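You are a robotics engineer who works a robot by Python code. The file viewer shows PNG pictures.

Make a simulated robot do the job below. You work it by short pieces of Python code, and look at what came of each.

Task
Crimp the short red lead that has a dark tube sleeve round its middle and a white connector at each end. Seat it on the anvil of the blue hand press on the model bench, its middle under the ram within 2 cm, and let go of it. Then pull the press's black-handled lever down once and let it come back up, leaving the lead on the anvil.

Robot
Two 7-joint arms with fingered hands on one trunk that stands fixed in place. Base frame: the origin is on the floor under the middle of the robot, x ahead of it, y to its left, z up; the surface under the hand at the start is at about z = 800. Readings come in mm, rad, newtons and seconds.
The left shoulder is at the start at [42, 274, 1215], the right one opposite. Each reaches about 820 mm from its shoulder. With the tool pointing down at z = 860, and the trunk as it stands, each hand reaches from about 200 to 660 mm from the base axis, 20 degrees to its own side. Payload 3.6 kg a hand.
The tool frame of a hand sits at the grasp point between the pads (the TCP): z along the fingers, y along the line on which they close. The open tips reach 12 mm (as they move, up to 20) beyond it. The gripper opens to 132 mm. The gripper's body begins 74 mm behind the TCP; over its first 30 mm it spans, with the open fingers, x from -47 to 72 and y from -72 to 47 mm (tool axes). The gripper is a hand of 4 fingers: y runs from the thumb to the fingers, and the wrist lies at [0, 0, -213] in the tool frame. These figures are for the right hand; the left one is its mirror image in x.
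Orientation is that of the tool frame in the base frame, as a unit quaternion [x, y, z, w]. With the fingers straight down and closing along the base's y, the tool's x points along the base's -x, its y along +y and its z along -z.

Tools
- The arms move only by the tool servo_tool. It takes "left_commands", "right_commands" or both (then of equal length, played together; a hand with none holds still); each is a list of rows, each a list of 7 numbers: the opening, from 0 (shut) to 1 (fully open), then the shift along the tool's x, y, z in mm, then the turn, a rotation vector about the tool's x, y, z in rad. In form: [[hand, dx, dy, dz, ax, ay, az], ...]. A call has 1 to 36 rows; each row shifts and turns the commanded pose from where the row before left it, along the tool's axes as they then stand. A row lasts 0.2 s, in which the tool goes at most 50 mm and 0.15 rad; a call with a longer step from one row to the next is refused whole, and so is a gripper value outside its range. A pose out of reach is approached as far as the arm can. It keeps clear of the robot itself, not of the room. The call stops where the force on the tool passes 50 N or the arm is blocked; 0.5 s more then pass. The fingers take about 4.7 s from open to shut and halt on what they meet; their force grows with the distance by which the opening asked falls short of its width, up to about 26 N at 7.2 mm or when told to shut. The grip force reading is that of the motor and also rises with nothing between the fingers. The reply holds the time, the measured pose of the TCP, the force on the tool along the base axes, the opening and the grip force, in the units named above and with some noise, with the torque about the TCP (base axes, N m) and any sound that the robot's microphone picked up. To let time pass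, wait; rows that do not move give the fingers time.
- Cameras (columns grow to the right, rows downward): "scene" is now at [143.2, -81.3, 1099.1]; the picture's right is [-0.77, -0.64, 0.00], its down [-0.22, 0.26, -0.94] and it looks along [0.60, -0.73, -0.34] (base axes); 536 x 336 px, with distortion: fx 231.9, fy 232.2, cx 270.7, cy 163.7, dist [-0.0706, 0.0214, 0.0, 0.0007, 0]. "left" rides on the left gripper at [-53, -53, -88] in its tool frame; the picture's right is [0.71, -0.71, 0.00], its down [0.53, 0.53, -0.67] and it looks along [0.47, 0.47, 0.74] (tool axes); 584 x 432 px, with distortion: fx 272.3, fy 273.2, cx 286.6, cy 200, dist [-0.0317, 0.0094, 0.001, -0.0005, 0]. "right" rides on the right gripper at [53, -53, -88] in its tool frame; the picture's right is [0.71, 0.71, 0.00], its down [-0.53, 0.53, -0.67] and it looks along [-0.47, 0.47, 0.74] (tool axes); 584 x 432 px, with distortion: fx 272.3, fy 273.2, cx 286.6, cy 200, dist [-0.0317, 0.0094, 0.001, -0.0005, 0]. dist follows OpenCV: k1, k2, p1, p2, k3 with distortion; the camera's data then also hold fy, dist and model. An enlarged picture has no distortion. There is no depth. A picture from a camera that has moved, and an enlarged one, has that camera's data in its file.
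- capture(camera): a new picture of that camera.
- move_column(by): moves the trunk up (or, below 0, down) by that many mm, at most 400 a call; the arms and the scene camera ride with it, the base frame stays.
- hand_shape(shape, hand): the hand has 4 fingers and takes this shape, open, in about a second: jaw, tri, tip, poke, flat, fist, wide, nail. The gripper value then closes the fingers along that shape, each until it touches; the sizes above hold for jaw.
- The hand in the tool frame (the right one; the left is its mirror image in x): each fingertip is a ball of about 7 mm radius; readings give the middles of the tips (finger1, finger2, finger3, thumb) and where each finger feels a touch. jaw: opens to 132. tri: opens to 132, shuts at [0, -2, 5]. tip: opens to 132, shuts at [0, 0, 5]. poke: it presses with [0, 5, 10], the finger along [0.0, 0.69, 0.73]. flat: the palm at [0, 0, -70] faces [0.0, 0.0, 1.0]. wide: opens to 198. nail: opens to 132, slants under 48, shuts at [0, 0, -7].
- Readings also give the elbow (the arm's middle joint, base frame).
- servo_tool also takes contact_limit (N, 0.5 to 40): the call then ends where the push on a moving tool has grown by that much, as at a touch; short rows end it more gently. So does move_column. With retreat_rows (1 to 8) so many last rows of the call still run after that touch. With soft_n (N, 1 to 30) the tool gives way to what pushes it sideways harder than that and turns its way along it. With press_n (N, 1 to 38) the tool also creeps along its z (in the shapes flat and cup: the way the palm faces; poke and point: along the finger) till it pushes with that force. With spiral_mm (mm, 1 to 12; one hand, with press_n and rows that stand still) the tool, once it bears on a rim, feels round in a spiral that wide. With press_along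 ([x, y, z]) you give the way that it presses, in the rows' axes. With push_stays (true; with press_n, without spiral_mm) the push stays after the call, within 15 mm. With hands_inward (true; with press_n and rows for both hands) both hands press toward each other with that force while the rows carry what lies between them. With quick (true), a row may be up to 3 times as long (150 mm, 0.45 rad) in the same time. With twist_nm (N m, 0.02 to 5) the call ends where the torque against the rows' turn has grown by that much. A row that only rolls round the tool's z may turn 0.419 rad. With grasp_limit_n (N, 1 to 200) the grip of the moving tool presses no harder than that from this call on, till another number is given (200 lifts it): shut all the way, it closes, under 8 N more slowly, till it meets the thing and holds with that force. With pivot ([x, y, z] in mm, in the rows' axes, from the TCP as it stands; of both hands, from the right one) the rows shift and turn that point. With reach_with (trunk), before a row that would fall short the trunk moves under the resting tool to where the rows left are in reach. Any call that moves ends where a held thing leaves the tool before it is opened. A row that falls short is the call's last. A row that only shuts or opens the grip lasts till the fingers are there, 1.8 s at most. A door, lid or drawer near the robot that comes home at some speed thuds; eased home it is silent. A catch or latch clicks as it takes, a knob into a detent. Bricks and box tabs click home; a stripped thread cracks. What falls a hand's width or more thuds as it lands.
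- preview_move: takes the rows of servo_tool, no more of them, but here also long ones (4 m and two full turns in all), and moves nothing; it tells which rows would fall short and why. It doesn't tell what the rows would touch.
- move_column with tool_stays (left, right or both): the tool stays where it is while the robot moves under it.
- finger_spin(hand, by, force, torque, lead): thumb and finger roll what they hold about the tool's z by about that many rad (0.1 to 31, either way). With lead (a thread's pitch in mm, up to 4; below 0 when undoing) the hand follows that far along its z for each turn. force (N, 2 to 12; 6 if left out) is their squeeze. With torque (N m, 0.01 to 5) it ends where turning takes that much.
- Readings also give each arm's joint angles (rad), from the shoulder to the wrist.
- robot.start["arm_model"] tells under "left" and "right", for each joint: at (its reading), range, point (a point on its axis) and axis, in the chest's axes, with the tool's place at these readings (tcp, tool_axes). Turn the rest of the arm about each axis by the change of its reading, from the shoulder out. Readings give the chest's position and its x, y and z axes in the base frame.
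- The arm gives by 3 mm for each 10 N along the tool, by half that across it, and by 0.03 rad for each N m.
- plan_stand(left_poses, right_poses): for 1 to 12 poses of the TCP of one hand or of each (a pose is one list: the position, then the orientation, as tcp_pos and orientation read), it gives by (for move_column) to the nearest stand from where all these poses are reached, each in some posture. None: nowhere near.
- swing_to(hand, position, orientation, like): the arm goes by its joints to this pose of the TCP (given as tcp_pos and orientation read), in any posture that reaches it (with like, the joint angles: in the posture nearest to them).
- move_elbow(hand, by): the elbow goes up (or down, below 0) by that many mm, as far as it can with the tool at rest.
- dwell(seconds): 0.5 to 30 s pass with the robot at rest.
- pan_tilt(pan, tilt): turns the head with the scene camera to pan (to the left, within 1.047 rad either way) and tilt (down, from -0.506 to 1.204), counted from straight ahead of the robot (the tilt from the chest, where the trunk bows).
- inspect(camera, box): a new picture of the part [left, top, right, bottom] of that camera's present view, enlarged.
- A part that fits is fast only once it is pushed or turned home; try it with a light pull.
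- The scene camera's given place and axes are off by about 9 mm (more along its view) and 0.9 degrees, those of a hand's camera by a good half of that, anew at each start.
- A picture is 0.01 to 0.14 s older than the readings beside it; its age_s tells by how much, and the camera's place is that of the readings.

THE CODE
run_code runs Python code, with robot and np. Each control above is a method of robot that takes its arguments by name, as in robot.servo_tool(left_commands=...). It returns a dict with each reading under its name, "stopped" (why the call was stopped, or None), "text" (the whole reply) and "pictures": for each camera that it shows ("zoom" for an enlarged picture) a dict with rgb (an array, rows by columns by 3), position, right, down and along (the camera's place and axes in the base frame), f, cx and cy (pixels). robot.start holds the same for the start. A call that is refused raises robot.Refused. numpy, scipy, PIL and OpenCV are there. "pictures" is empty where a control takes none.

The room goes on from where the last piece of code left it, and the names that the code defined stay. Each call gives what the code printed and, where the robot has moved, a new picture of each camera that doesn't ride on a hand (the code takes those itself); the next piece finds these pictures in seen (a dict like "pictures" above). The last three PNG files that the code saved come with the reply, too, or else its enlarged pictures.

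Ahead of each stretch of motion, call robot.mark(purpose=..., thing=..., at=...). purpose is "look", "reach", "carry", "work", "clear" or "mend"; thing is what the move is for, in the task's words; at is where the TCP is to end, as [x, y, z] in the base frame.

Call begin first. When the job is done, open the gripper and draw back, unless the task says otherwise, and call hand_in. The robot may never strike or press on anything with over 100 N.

Request:
begin()

```text
The code runs in /workdir/runs/start0.
t: 0.0
left_tcp_pos: [352.9, -45.0, 1238.7]
left_orientation: [0.0, 1.0, 0.0, 0.0]
left_wrist_force: [0.3, -0.2, -0.1]
left_moment: [0.03, 0.0, -0.01]
left_gripper_width: 131.9
left_grasp_force: 0.1
left_shape: jaw
left_fingertips: [[-73.3, -0.8, 4.8], [-0.1, 72.7, 4.7], [73.4, -0.4, 5.0], [-0.2, -73.4, 5.2]]
left_joint angles: [2.021, 0.367, -1.014, 1.361, -1.178, 1.888, -0.017]
left_elbow: [320.0, 228.3, 1351.9]
right_tcp_pos: [330.2, -484.8, 1353.9]
right_orientation: [0.0, 1.0, -0.001, 0.001]
right_wrist_force: [0.2, 0.2, -1.0]
right_moment: [-0.04, -0.04, 0.01]
right_gripper_width: 132.0
right_grasp_force: 0.0
right_shape: jaw
right_fingertips: [[71.8, -0.1, 5.4], [-0.2, 72.2, 5.0], [-72.8, 0.1, 5.0], [0.1, -73.2, 4.9]]
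right_joint angles: [-0.073, 2.532, 0.253, 1.192, -0.66, 1.936, 1.529]
right_elbow: [69.8, -453.3, 1442.9]
trunk travel left (down, up): [-464.0, 212.0]
chest position: [4.8, 0.1, 1188.1]
chest axes: [[0.9998, -0.0002, -0.018], [0.0002, 1.0, 0.0001], [0.018, -0.0001, 0.9998]]
head pan, tilt: [-0.881, 0.347]
at 0 s; pictures: scene
```

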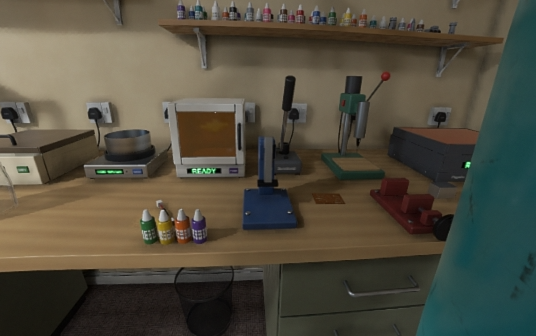

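```python
import json, cv2
from PIL import Image
print(robot.start.keys())
print(robot.start['arm_model'])
p=robot.start['pictures']['scene']
print({k:v for k,v in p.items() if k!='rgb'})
r=robot.inspect(camera='scene',box=[120,170,230,260])
print(r['text'])
z=r['pictures']['zoom']; print({k:v for k,v in z.items() if k!='rgb'}, z['rgb'].shape)
Image.fromarray(z['rgb']).save('a.png'); z1=z
r=robot.inspect(camera='scene',box=[210,60,340,240])
z=r['pictures']['zoom']; print({k:v for k,v in z.items() if k!='rgb'}, z['rgb'].shape)
Image.fromarray(z['rgb']).save('b.png'); z2=z
r=robot.inspect(camera='scene',box=[0,0,536,336])
z=r['pictures']['zoom']; print({k:v for k,v in z.items() if k!='rgb'}, z['rgb'].shape)
Image.fromarray(z['rgb']).save('c.png'); z3=z
```

```text
dict_keys(['stopped', 'text', 't', 'left_tcp_pos', 'left_orientation', 'left_wrist_force', 'left_moment', 'left_gripper_width', 'left_grasp_force', 'left_shape', 'left_fingertips', 'left_joint angles', 'left_elbow', 'right_tcp_pos', 'right_orientation', 'right_wrist_force', 'right_moment', 'right_gripper_width', 'right_grasp_force', 'right_shape', 'right_fingertips', 'right_joint angles', 'right_elbow', 'trunk travel left (down, up)', 'chest position', 'chest axes', 'head pan, tilt', 'pictures', 'arm_model'])
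{'left': {'at': [2.02196, 0.36617, -1.01473, 1.36188, -1.17897, 1.88792, -0.01676], 'range': [[-1.15192, 2.96706], [-0.40143, 2.56563], [-2.56563, 2.56563], [0.03491, 2.51327], [-2.86234, 2.86234], [-2.00713, 2.00713], [-3.00197, 3.00197]], 'point': [[19.1, 214.6, 1.5], [37.2, 274.1, 29.1], [121.2, 268.0, 69.9], [312.1, 225.8, 171.6], [339.7, 142.2, 211.5], [341.7, -43.8, 272.6], [342.7, -43.8, 217.6]], 'axis': [[0.0002, -0.9554, -0.2955], [-0.4366, -0.2659, 0.8595], [-0.8977, 0.0654, -0.4358], [0.4023, -0.2818, -0.8711], [-0.0103, 0.95, -0.3121], [0.9997, 0.0167, 0.0178], [-0.0178, 0.0001, 0.9998]], 'slides': [False, False, False, False, False, False, False], 'tcp': [345.5, -43.9, 59.7], 'tool_axes': [[-0.9998, 0.0002, -0.0178], [0.0002, 1.0, -0.0001], [0.0178, -0.0001, -0.9998]]}, 'right': {'at': [-0.07295, 2.53282, 0.25377, 1.19189, -0.65904, 1.93574, 1.52856], 'range': [[-1.15192, 2.96706], [-0.40143, 2.56563], [-2.56563, 2.56563], [0.03491, 2.51327], [-2.86234, 2.86234], [-2.00713, 2.00713], [-3.00197, 3.00197]], 'point': [[19.1, -214.5, 1.5], [17.7, -282.5, 1.6], [21.8, -336.1, 78.2], [60.1, -455.7, 259.3], [136.1, -476.9, 315.1], [317.6, -484.7, 388.2], [318.6, -484.6, 333.3]], 'axis': [[-0.0002, -0.9553, 0.2956], [-0.9974, 0.0216, 0.069], [0.0443, -0.5723, 0.8189], [-0.195, 0.799, 0.5689], [0.9267, -0.0399, 0.3737], [0.0425, 0.9991, 0.0012], [0.018, 0.0004, -0.9998]], 'slides': [False, False, False, False, False, False, False], 'tcp': [321.4, -484.6, 175.4], 'tool_axes': [[-0.9998, 0.0003, -0.018], [0.0003, 1.0, 0.0004], [0.018, 0.0004, -0.9998]]}}
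{'position': array([ 143.2,  -81.3, 1099.1]), 'right': array([-7.719e-01, -6.358e-01,  5.000e-04]), 'down': array([-0.217 ,  0.2627, -0.9402]), 'along': array([ 0.5976, -0.7258, -0.3407]), 'f': 231.9, 'cx': 270.7, 'cy': 163.7, 'fy': 232.2, 'dist': array([-0.0706,  0.0214,  0.    ,  0.0007,  0.    ]), 'model': 'radial', 'age_s': 0.097}
3.54 times; it has an f, cx and cy of its own
{'position': array([ 143.2,  -81.3, 1099.1]), 'right': array([-7.719e-01, -6.358e-01,  5.000e-04]), 'down': array([-0.217 ,  0.2627, -0.9402]), 'along': array([ 0.5976, -0.7258, -0.3407]), 'f': 821.8, 'cx': 617.7, 'cy': -22.3, 'age_s': 0.097} (332, 536, 3)
{'position': array([ 143.2,  -81.3, 1099.1]), 'right': array([-7.719e-01, -6.358e-01,  5.000e-04]), 'down': array([-0.217 ,  0.2627, -0.9402]), 'along': array([ 0.5976, -0.7258, -0.3407]), 'f': 421.1, 'cx': 260.0, 'cy': 191.5, 'age_s': 0.097} (332, 536, 3)
{'position': array([ 143.2,  -81.3, 1099.1]), 'right': array([-7.719e-01, -6.358e-01,  5.000e-04]), 'down': array([-0.217 ,  0.2627, -0.9402]), 'along': array([ 0.5976, -0.7258, -0.3407]), 'f': 216.6, 'cx': 271.4, 'cy': 161.7, 'age_s': 0.097} (332, 536, 3)
at 0 s; pictures: a.png, b.png, c.png
```

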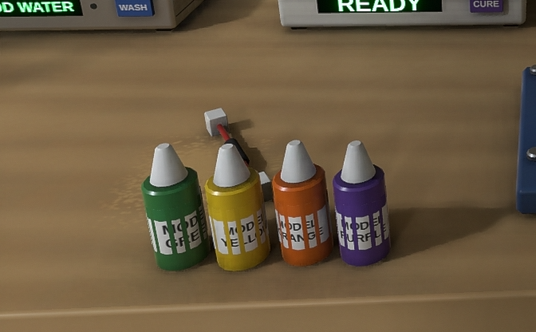

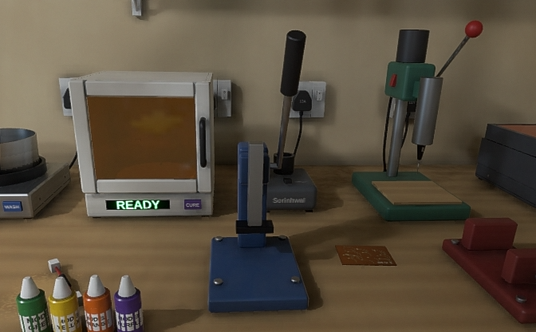

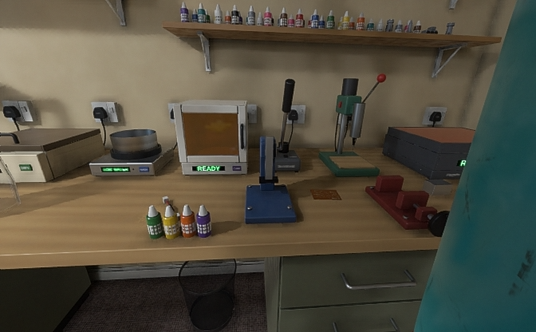

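```python
def zoom(cam,box,name,scale=2):
    r=robot.inspect(camera=cam,box=box)
    z=r['pictures']['zoom']
    im=Image.fromarray(z['rgb']); 
    im.resize((im.width*scale,im.height*scale),Image.LANCZOS).save(name)
    print(name,r['text'],z['f'],z['cx'],z['cy'],z['rgb'].shape)
    return z
za=zoom('scene',[226,175,316,231],'a.png')
zb=zoom('scene',[226,130,316,186],'b.png')
zc=zoom('scene',[240,70,330,126],'c.png')
```

```text
a.png 5.87 times; it has an f, cx and cy of its own 1362.4 266.4 -66.5 (332, 536, 3)
b.png 5.91 times; it has an f, cx and cy of its own 1371.0 266.3 199.7 (332, 536, 3)
c.png 5.79 times; it has an f, cx and cy of its own 1343.5 183.8 550.5 (332, 536, 3)
at 0 s; pictures: a.png, b.png, c.png
```

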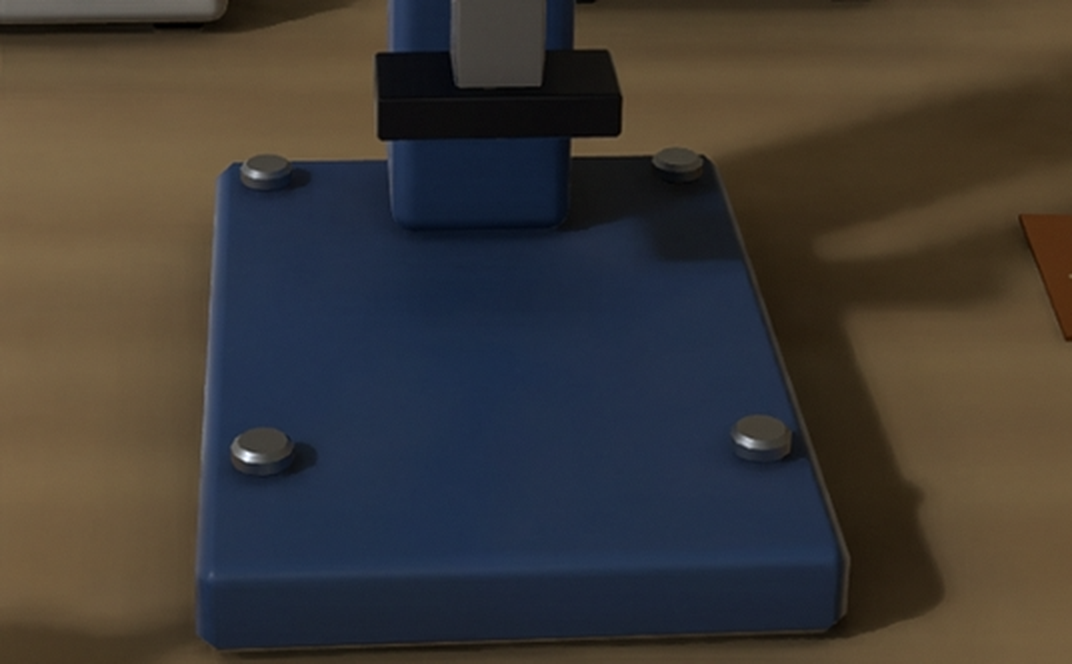

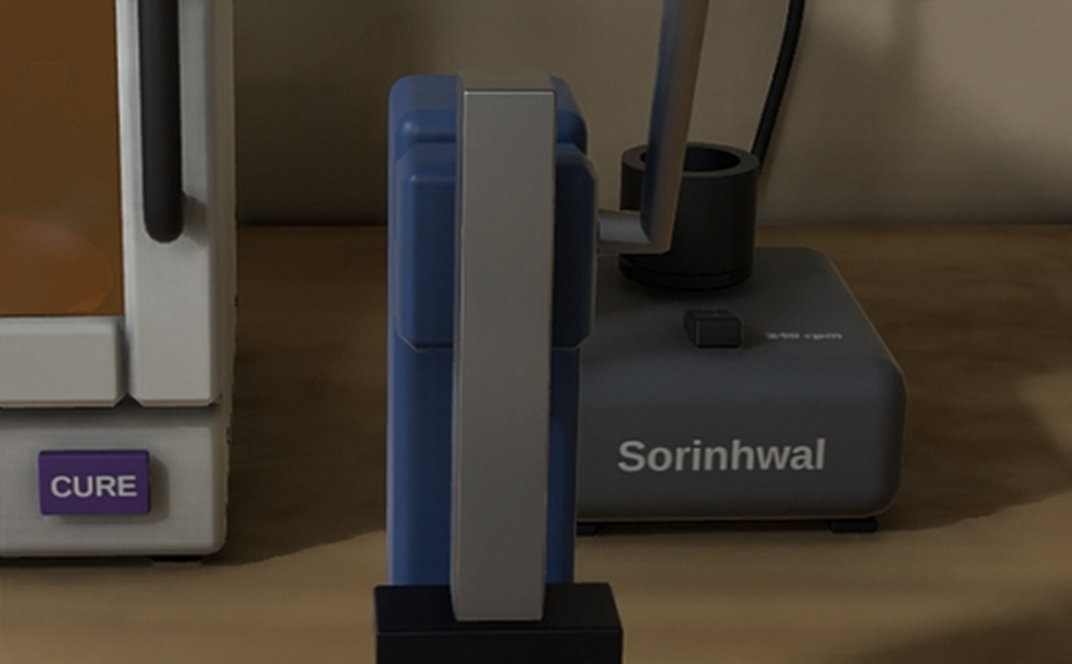

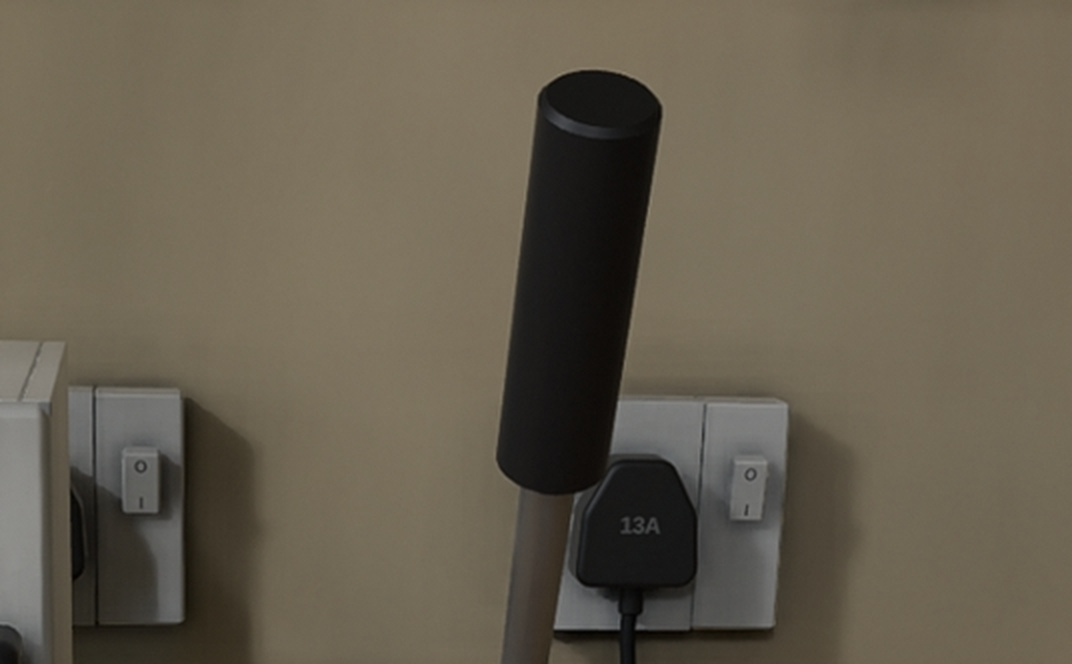

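```python
def cap(cam,name,scale=2):
    r=robot.capture(camera=cam)
    z=r['pictures'][cam]
    im=Image.fromarray(z['rgb']); 
    im.resize((im.width*scale,im.height*scale),Image.LANCZOS).save(name)
    print(name,{k:v for k,v in z.items() if k!='rgb'})
    return z
L0=cap('left','a.png'); R0=cap('right','b.png')
zl=zoom('scene',[125,185,215,241],'c.png')
```

```text
a.png {'position': array([ 405.6,  -96.5, 1325.9]), 'right': array([-7.066e-01, -7.076e-01,  1.000e-04]), 'down': array([-0.5261,  0.5254,  0.6687]), 'along': array([-0.4734,  0.4725, -0.7435]), 'f': 272.3, 'cx': 286.6, 'cy': 200.0, 'fy': 273.2, 'dist': array([-0.0317,  0.0094,  0.001 , -0.0005,  0.    ]), 'model': 'radial', 'age_s': 0.092}
b.png {'position': array([ 276.2, -538.5, 1442.1]), 'right': array([-7.069e-01,  7.074e-01,  4.000e-04]), 'down': array([0.5266, 0.5258, 0.6681]), 'along': array([ 0.4723,  0.4724, -0.7441]), 'f': 272.3, 'cx': 286.6, 'cy': 200.0, 'fy': 273.2, 'dist': array([-0.0317,  0.0094,  0.001 , -0.0005,  0.    ]), 'model': 'radial', 'age_s': 0.066}
c.png 5.66 times; it has an f, cx and cy of its own 1311.5 852.3 -120.4 (332, 536, 3)
at 0 s; pictures: a.png, b.png, c.png
```

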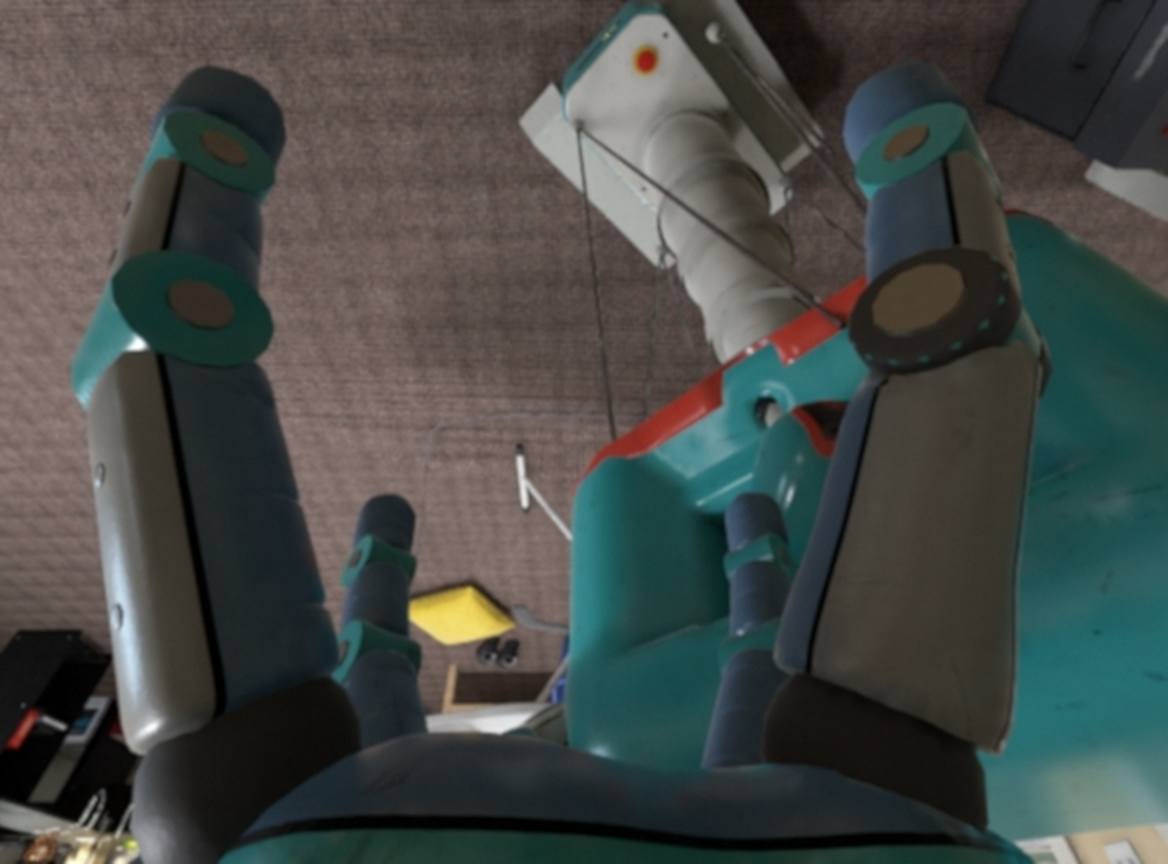

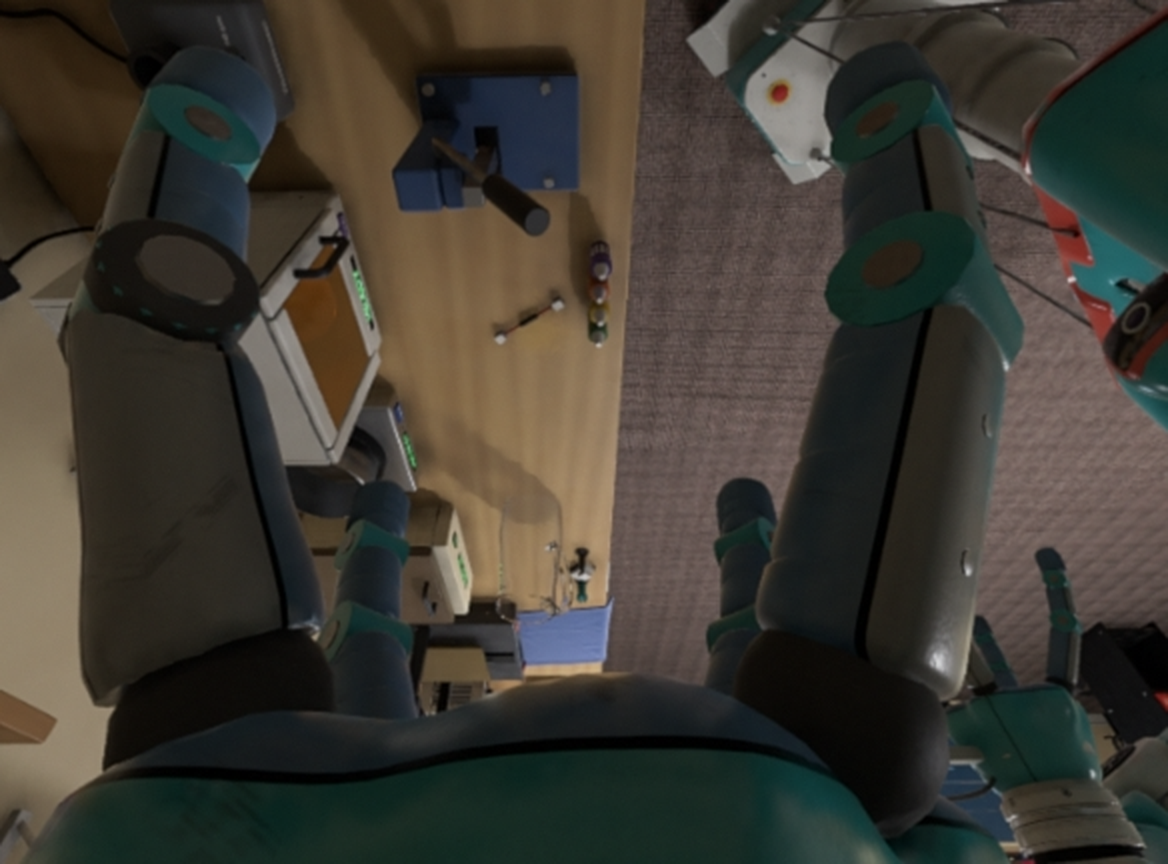

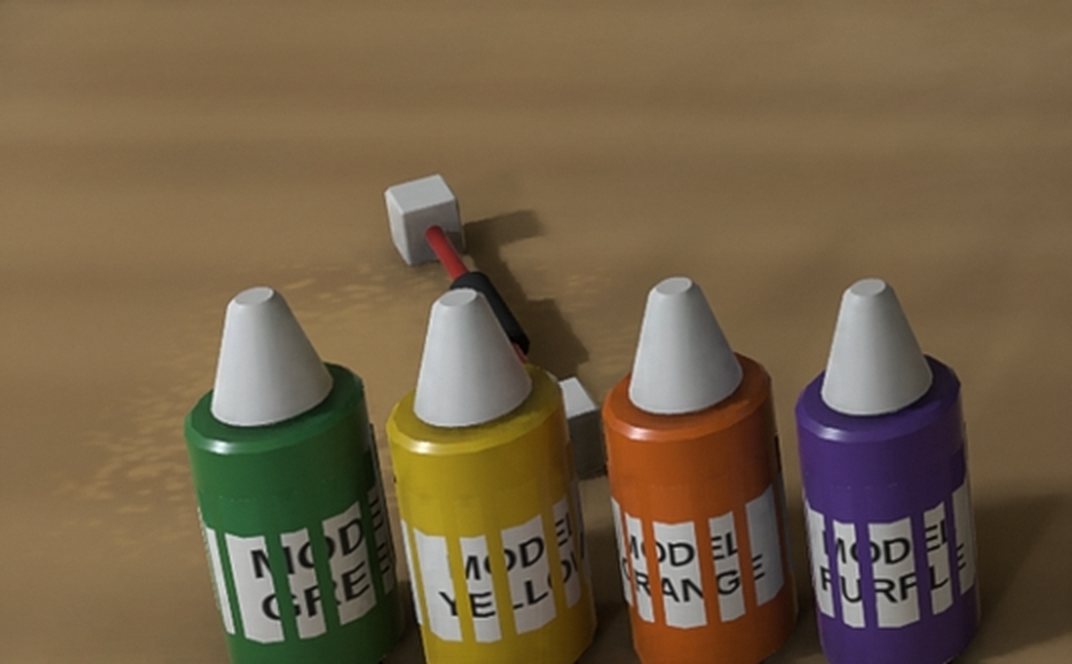

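```python
ra=zoom('right',[190,30,300,125],'a.png')
rb=zoom('right',[230,110,328,182],'b.png')
rc=zoom('right',[120,0,340,260],'c.png')
```

```text
a.png 4.49 times; it has an f, cx and cy of its own 1222.9 481.3 773.3 (436, 584, 3)
b.png 5.93 times; it has an f, cx and cy of its own 1614.6 337.0 538.7 (436, 584, 3)
c.png 1.65 times; it has an f, cx and cy of its own 449.2 387.5 336.7 (436, 584, 3)
at 0 s; pictures: a.png, b.png, c.png
```

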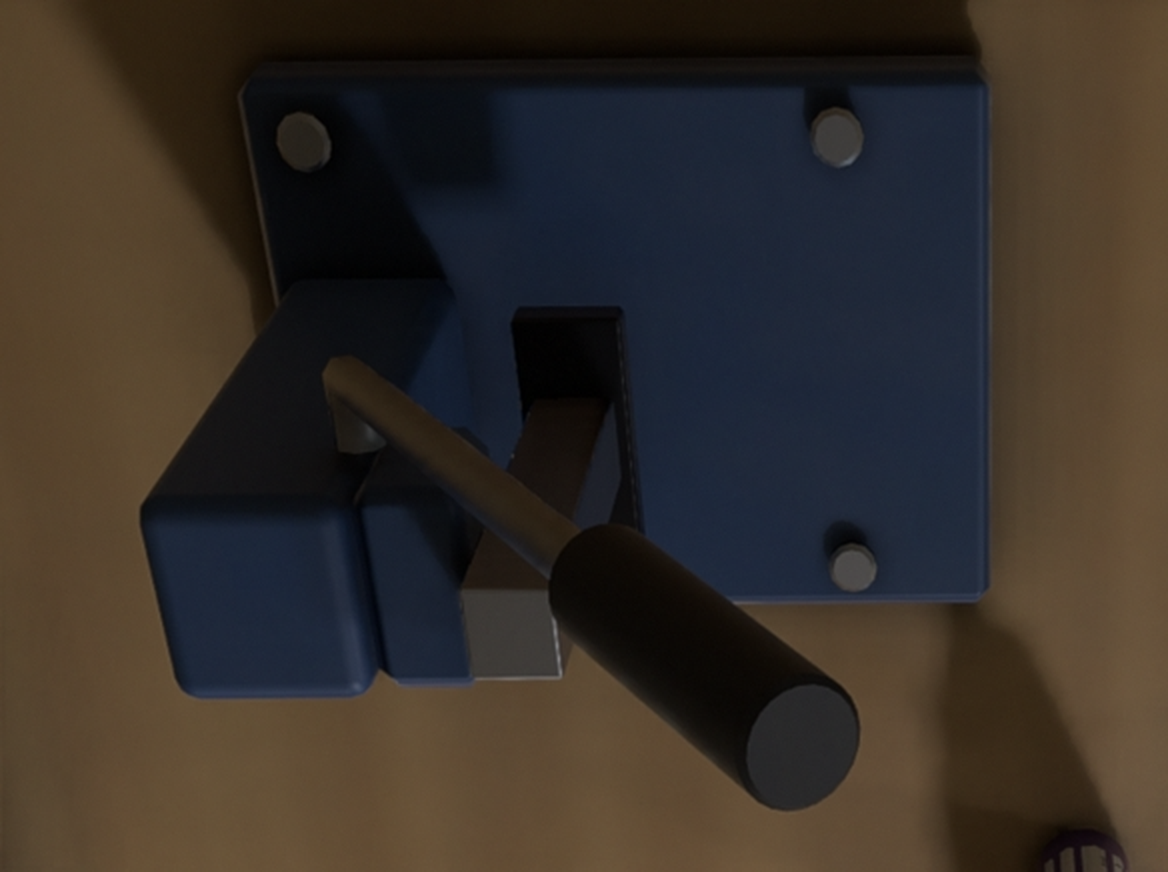

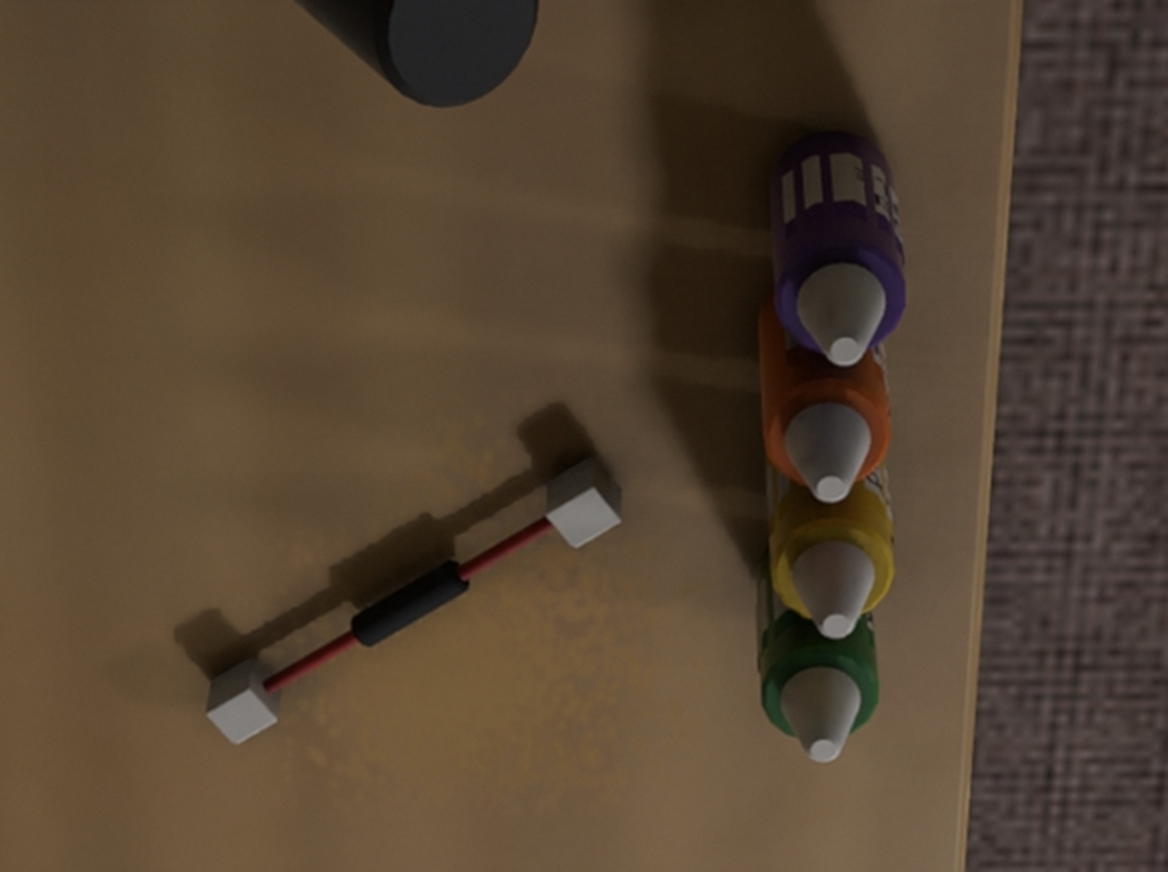

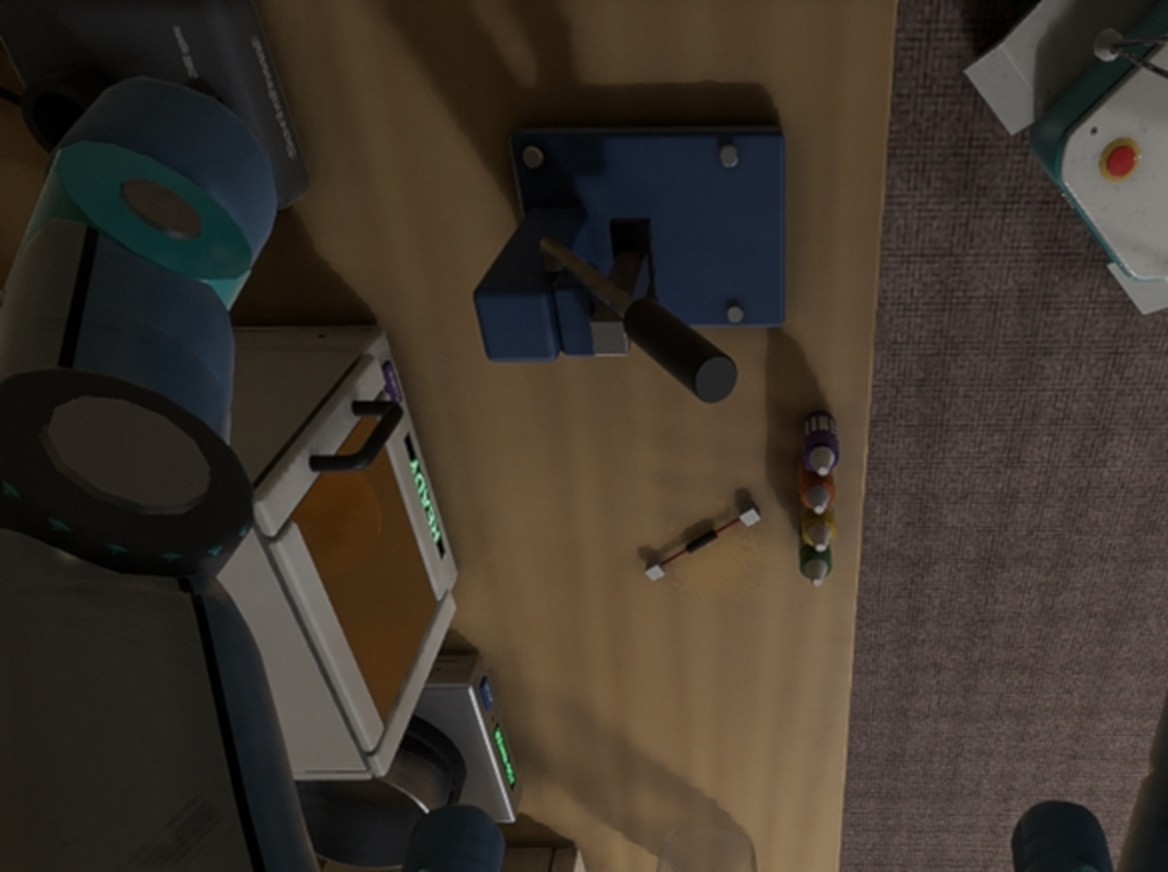

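```python
np.set_printoptions(precision=3,suppress=True,linewidth=160)
def ray(z,u,v,s=2):
    u=(u+0.5)/s-0.5; v=(v+0.5)/s-0.5
    if 'dist' in z:
        K=np.array([[z['f'],0,z['cx']],[0,z['fy'],z['cy']],[0,0,1]])
        x,y=cv2.undistortPoints(np.array([[[u,v]]],float),K,np.array(z['dist']))[0,0]
    else:
        x=(u-z['cx'])/z['f']; y=(v-z['cy'])/z['f']
    d=z['along']+x*z['right']+y*z['down']
    return np.array(z['position'],float), d/np.linalg.norm(d)
def tri(*rays):
    A=np.zeros((3,3)); b=np.zeros(3)
    for o,d in rays:
        M=np.eye(3)-np.outer(d,d); A+=M; b+=M@o
    p=np.linalg.solve(A,b)
    return p,[round(float(np.linalg.norm(np.cross(p-o,d))),1) for o,d in rays]
def onz(r,zz):
    o,d=r; return o+d*(zz-o[2])/d[2]
def proj(z,p,s=2):
    q=np.array(p,float)-z['position']; x=q@z['right']/(q@z['along']); y=q@z['down']/(q@z['along'])
    if 'dist' in z:
        k1,k2,p1,p2,k3=z['dist']; r2=x*x+y*y; f=1+k1*r2+k2*r2*r2
        x,y=x*f+2*p1*x*y+p2*(r2+2*x*x), y*f+p1*(r2+2*y*y)+2*p2*x*y
    return np.array([(z['f']*x+z['cx']+0.5)*s-0.5,(z.get('fy',z['f'])*y+z['cy']+0.5)*s-0.5])
obs={'boltFR':[(za,762,431),(ra,837,138)],'boltFL':[(za,262,444),(ra,853,568)],'boltBR':[(za,678,159),(ra,303,142)],
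'htop':[(zc,600,99),(ra,803,747)],'ramTL':[(zb,465,92),(ra,563,678)],
'green':[(zl,254,294),(rb,823,750)],'yellow':[(zl,458,297),(rb,836,626)],'orange':[(zl,675,286),(rb,830,488)],'purple':[(zl,868,286),(rb,844,350)],
'connFar':[(zl,422,192),(rb,242,716)],'footFR':[(za,621,95),(ra,621,318)],'elbow':[(zb,655,232),(ra,345,378)],
'baseFR':[(za,838,562),(ra,984,84)],'baseFL':[(za,212,577),(ra,984,596)]}
P={}
for k,v in obs.items():
    P[k],e=tri(*[ray(*o) for o in v]); print(k,P[k],e)
```

```text
boltFR [ 394.208 -462.727  818.062] [4.9, 4.9]
boltFL [ 460.707 -394.326  821.307] [5.1, 5.1]
boltBR [ 479.3   -548.216  817.486] [3.7, 3.7]
htop [ 398.561 -448.733 1103.137] [0.5, 0.5]
ramTL [ 466.945 -457.293  979.121] [1.8, 1.8]
green [ 550.314 -218.084  873.897] [4.7, 4.7]
yellow [ 526.857 -239.222  872.614] [4.5, 4.5]
orange [ 505.349 -264.227  871.292] [4.5, 4.5]
purple [ 482.295 -284.994  870.469] [4.7, 4.7]
connFar [ 666.898 -292.135  818.74 ] [4.5, 4.5]
footFR [ 442.527 -478.523  869.177] [4.0, 4.0]
elbow [ 467.214 -517.416  938.479] [2.1, 2.1]
baseFR [ 364.627 -445.606  810.304] [5.3, 5.3]
baseFL [ 443.828 -364.433  815.269] [5.0, 5.0]
at 0 s; pictures: none, as the robot has not moved
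```

```python
U=np.array([1,-1,0])/2**.5; V=np.array([1,1,0])/2**.5; Z=np.array([0,0,1.])
B=np.array([U,V,Z])
def tob(p): return B@np.array(p,float)
def frb(p): return B.T@np.array(p,float)
for k in P: print(k,tob(P[k]))
for n,c in {'near':[(549,514),(596,487),(622,520),(577,548)],'far':[(207,713),(249,689),(278,719),(237,743)]}.items():
    pts=np.array([tob(onz(ray(rb,*q),814)) for q in c]); print(n,pts.mean(0),[np.linalg.norm(pts[i]-pts[i-1]).round(1) for i in range(4)])
h1=zoom('right',[440,260,584,432],'a.png')
h2=zoom('right',[330,0,584,260],'b.png')
```

```text
boltFR [605.945 -48.45  818.062]
boltFL [604.6    46.939 821.307]
boltBR [726.563 -48.731 817.486]
htop [ 599.128  -35.477 1103.137]
ramTL [653.534   6.825 979.121]
green [543.34  234.922 873.897]
yellow [541.7   203.389 872.614]
orange [544.172 170.499 871.292]
purple [542.555 139.513 870.469]
connFar [678.139 264.997 818.74 ]
footFR [651.281 -25.453 869.177]
elbow [696.239 -35.498 938.479]
baseFR [572.921 -57.26  810.304]
baseFL [571.527  56.14  815.269]
near [595.977 208.015 814.   ] [np.float64(10.9), np.float64(12.8), np.float64(10.4), np.float64(12.7)]
far [678.521 262.841 814.   ] [np.float64(10.8), np.float64(12.6), np.float64(10.6), np.float64(12.5)]
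a.png 2.47 times; it has an f, cx and cy of its own 673.2 -206.7 -149.3 (436, 584, 3)
b.png 1.63 times; it has an f, cx and cy of its own 445.2 61.0 336.4 (436, 584, 3)
at 0 s; pictures: a.png, b.png
```

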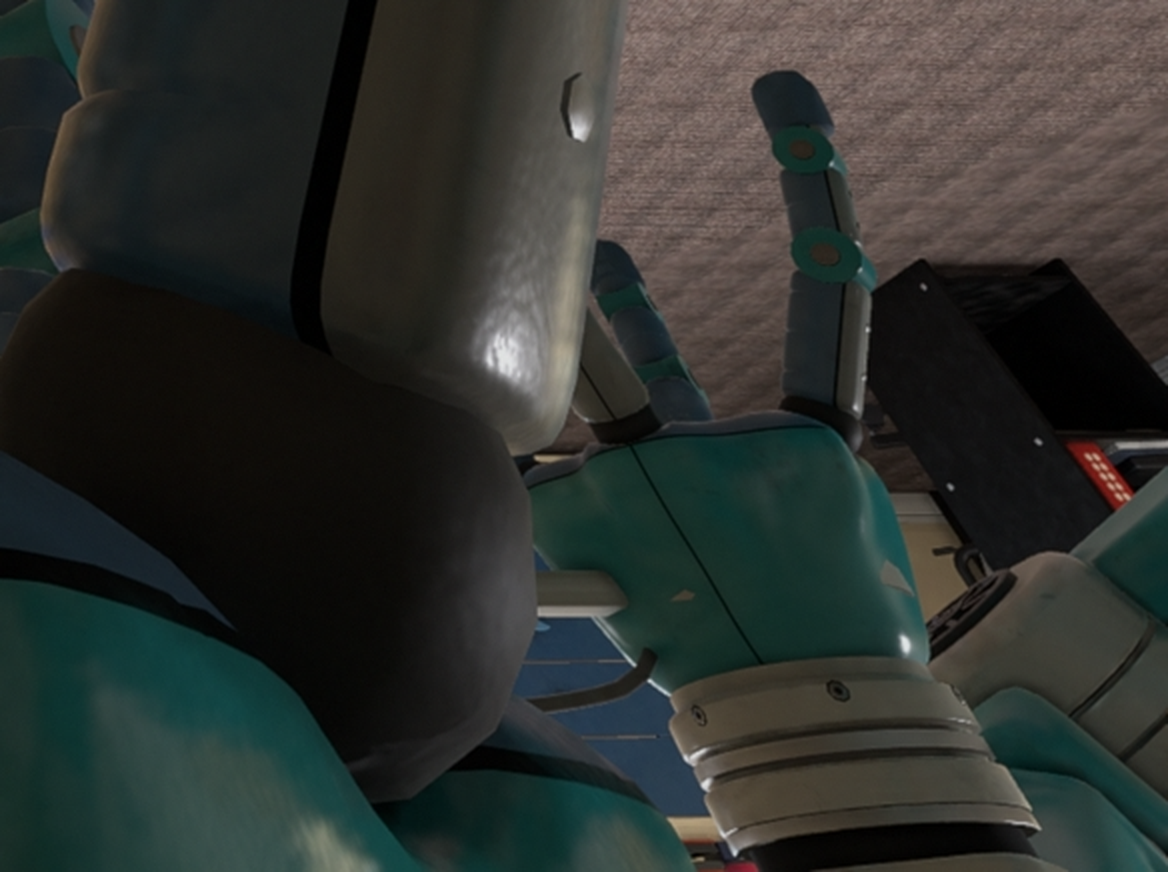

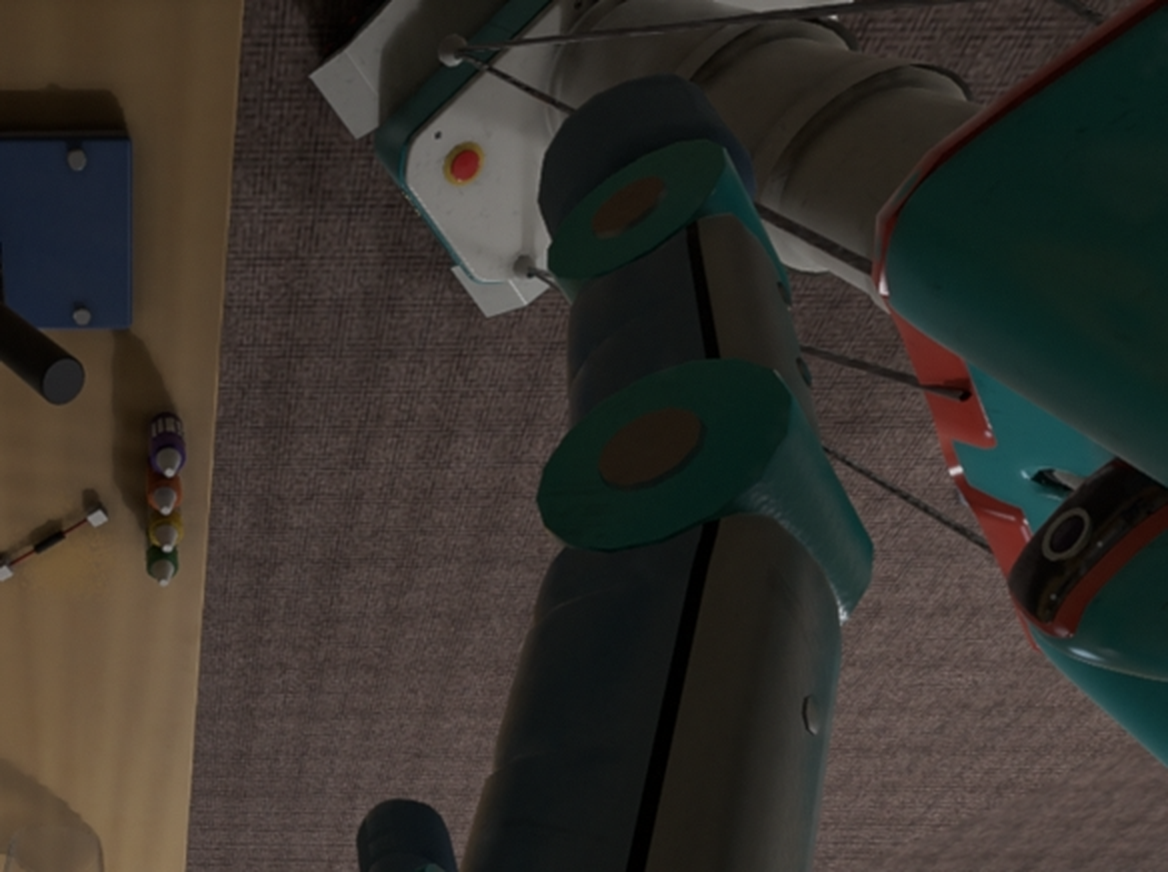

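```python
from scipy.spatial.transform import Rotation as Rot
def R_from(zdir,xdir):
    z=np.array(zdir,float); z/=np.linalg.norm(z); x=np.array(xdir,float); x-=z*(x@z); x/=np.linalg.norm(x)
    return np.array([x,np.cross(z,x),z]).T
def pose(p,R): return list(map(float,p))+list(map(float,Rot.from_matrix(R).as_quat()))
near=frb([596,208,807]); far=frb([678.5,263,807]); ax=(far-near)/np.linalg.norm(far-near)
for name,p in [('near',near),('mid',(near+far)/2),('far',far),('far+12',far+12*ax)]:
  for th in [-10,0,10,20]:
    for sx in [1,-1]:
        t=np.radians(th); zd=-Z*np.cos(t)-ax*np.sin(t)
        R=R_from(zd,sx*ax)
        r=robot.plan_stand(right_poses=[pose(p+[0,0,6],R)])
        print(name,th,sx,r['text'])
# finger geometry in the tool frame
R0t=Rot.from_quat(robot.start['right_orientation']).as_matrix(); p0=np.array(robot.start['right_tcp_pos'])
for nm,(u,v),w in [('dip',(877,118),7),('pip',(892,263),8),('base',(850,740),8),('tip',(880,90),0)]:
    o,d=ray(R0,u,v); o=R0t.T@(o-p0); d=R0t.T@d
    print(nm,o+d*((-w-o[1])/d[1]))
```

```text
near -10 1 by: -200.0
near -10 -1 by: -200.0
near 0 1 by: -200.0
near 0 -1 by: -200.0
near 10 1 by: -300.0
near 10 -1 by: -300.0
near 20 1 by: None
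near 20 -1 by: None
mid -10 1 by: -200.0
mid -10 -1 by: -200.0
mid 0 1 by: -300.0
mid 0 -1 by: -300.0
mid 10 1 by: None
mid 10 -1 by: None
mid 20 1 by: None
mid 20 -1 by: None
far -10 1 by: None
far -10 -1 by: None
far 0 1 by: None
far 0 -1 by: None
far 10 1 by: None
far 10 -1 by: None
far 20 1 by: None
far 20 -1 by: None
far+12 -10 1 by: None
far+12 -10 -1 by: None
far+12 0 1 by: None
far+12 0 -1 by: None
far+12 10 1 by: None
far+12 10 -1 by: None
far+12 20 1 by: None
far+12 20 -1 by: None
dip [70.113 -7.    -2.538]
pip [ 58.815  -8.    -33.023]
base [ 36.603  -8.    -75.613]
tip [76.351  0.    17.547]
at 0 s; pictures: scene
```

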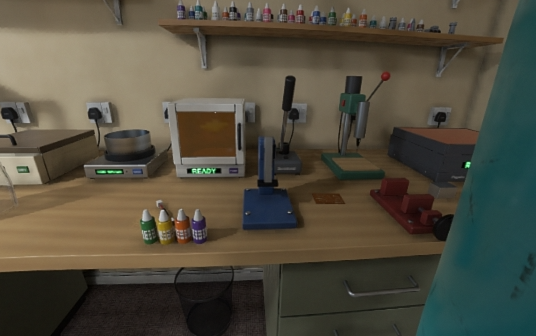

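```python
from scipy.optimize import least_squares
AM=robot.start['arm_model']['right']
def fk(q,chest=None,caxes=None):
    chest=np.array(robot.start['chest position'] if chest is None else chest); C=np.array(robot.start['chest axes'] if caxes is None else caxes).T
    R=np.eye(3); t=np.zeros(3); pts=[]
    for i in range(7):
        a=np.array(AM['axis'][i]); p=np.array(AM['point'][i]); pts.append(R@p+t)
        Ri=Rot.from_rotvec(a/np.linalg.norm(a)*(q[i]-AM['at'][i])).as_matrix()
        t=t+R@(p-Ri@p); R=R@Ri
    tcp=R@np.array(AM['tcp'])+t; Rt=R@np.array(AM['tool_axes']).T
    return chest+C@tcp, C@Rt, np.array([chest+C@p for p in pts])
q0=np.array(robot.start['right_joint angles'])
print(fk(q0))
def rows_between(pa,Ra,pb,Rb,g,n=1):
    rows=[]; rv=Rot.from_matrix(Ra.T@Rb).as_rotvec()/n; R=Ra.copy()
    for i in range(n):
        rows.append([g]+list(map(float,R.T@(pb-pa)/n))+list(map(float,rv))); R=R@Rot.from_rotvec(rv).as_matrix()
    return rows
def Rcam(az,zd=-Z):
    # tool frame with the camera (x-y diagonal) at bench azimuth az
    a=np.radians(az); c=U*np.cos(a)+V*np.sin(a); z=np.array(zd,float)/np.linalg.norm(zd); c-=z*(c@z); c/=np.linalg.norm(c)
    s=np.cross(z,c); x=(c+s)/2**.5
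    return R_from(z,x)
print(Rcam(270))
Rg=Rcam(303.6); pg=near+[0,0,7]
r=robot.preview_move(right_commands=rows_between(p0,R0t,pg+[0,0,250],Rg,0.3)+rows_between(pg+[0,0,250],Rg,pg,Rg,0.3,5)); print(r['text'])
for u,v in [(620,675),(500,690),(330,715),(730,700),(620,738),(300,770)]:
    o,d=ray(R0,u,v); o=R0t.T@(o-p0); d=R0t.T@d
    for zz in (-70,-74):
        q=o+d*((zz-o[2])/d[2]); print(u,v,q,np.hypot(*q[:2]))
# left hand silhouette radii
pl=np.array(robot.start['left_tcp_pos'])
for u,v in [(525,490),(860,455),(545,555),(900,540),(610,640),(925,640),(670,720),(950,680),(710,820),(1030,810)]:
    o,d=ray(h1,u,v); p,e=tri((o,d),(pl,Z)); print(u,v,'z',round(pl[2]-p[2]),'r',2*e[0])
```

```text
(array([ 329.06 , -485.105, 1357.309]), array([[-1.   ,  0.002, -0.001],
       [ 0.002,  1.   ,  0.   ],
       [ 0.001,  0.   , -1.   ]]), array([[  23.88 , -214.404, 1189.234],
       [  22.468, -282.404, 1189.353],
       [  27.933, -336.075, 1265.814],
       [  69.46 , -455.87 , 1446.065],
       [ 146.462, -477.181, 1500.425],
       [ 329.273, -485.197, 1570.134],
       [ 329.238, -485.099, 1515.227]]))
[[-1.  0. -0.]
 [ 0.  1. -0.]
 [ 0. -0. -1.]]
right hand would fall short: row 1, 2, 3, 4, 5, 6 (row 1: joint 1, 2 at its end (1 is at the shoulder); short by 161.0 mm and 0.209 rad; another posture of the arm reaches the last pose; with reach_with the robot looks for a place from which the rows are in reach)
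right fingertips at the last pose, as now bent (base frame): [[506.0, -313.0, 811.0], [526.0, -213.0, 811.0], [626.0, -233.0, 811.0], [607.0, -334.0, 811.0]]
620 675 [ 23.476 -18.035 -70.   ] 29.60410932022716
620 675 [ 30.146 -25.913 -74.   ] 39.752028315993655
500 690 [ 14.017 -23.046 -70.   ] 26.97410135075073
500 690 [ 22.765 -29.822 -74.   ] 37.518234654311186
330 715 [ -2.283 -30.439 -70.   ] 30.524083202795357
330 715 [ 10.048 -35.59  -74.   ] 36.98095191674026
730 700 [ 26.638  -6.638 -70.   ] 27.452819974424077
730 700 [ 32.613 -17.02  -74.   ] 36.7870051401828
620 738 [ 12.721  -5.954 -70.   ] 14.04514304538534
620 738 [ 21.754 -16.486 -74.   ] 27.29538025510188
300 770 [-21.918 -23.884 -70.   ] 32.416613915249684
300 770 [ -5.272 -30.476 -74.   ] 30.928163730453665
525 490 z -69 r 34.2
860 455 z -75 r 42.8
545 555 z -85 r 36.6
900 540 z -94 r 39.8
610 640 z -105 r 31.0
925 640 z -114 r 32.8
670 720 z -122 r 26.2
950 680 z -122 r 32.8
710 820 z -142 r 28.0
1030 810 z -146 r 32.6
at 0 s; pictures: scene
```

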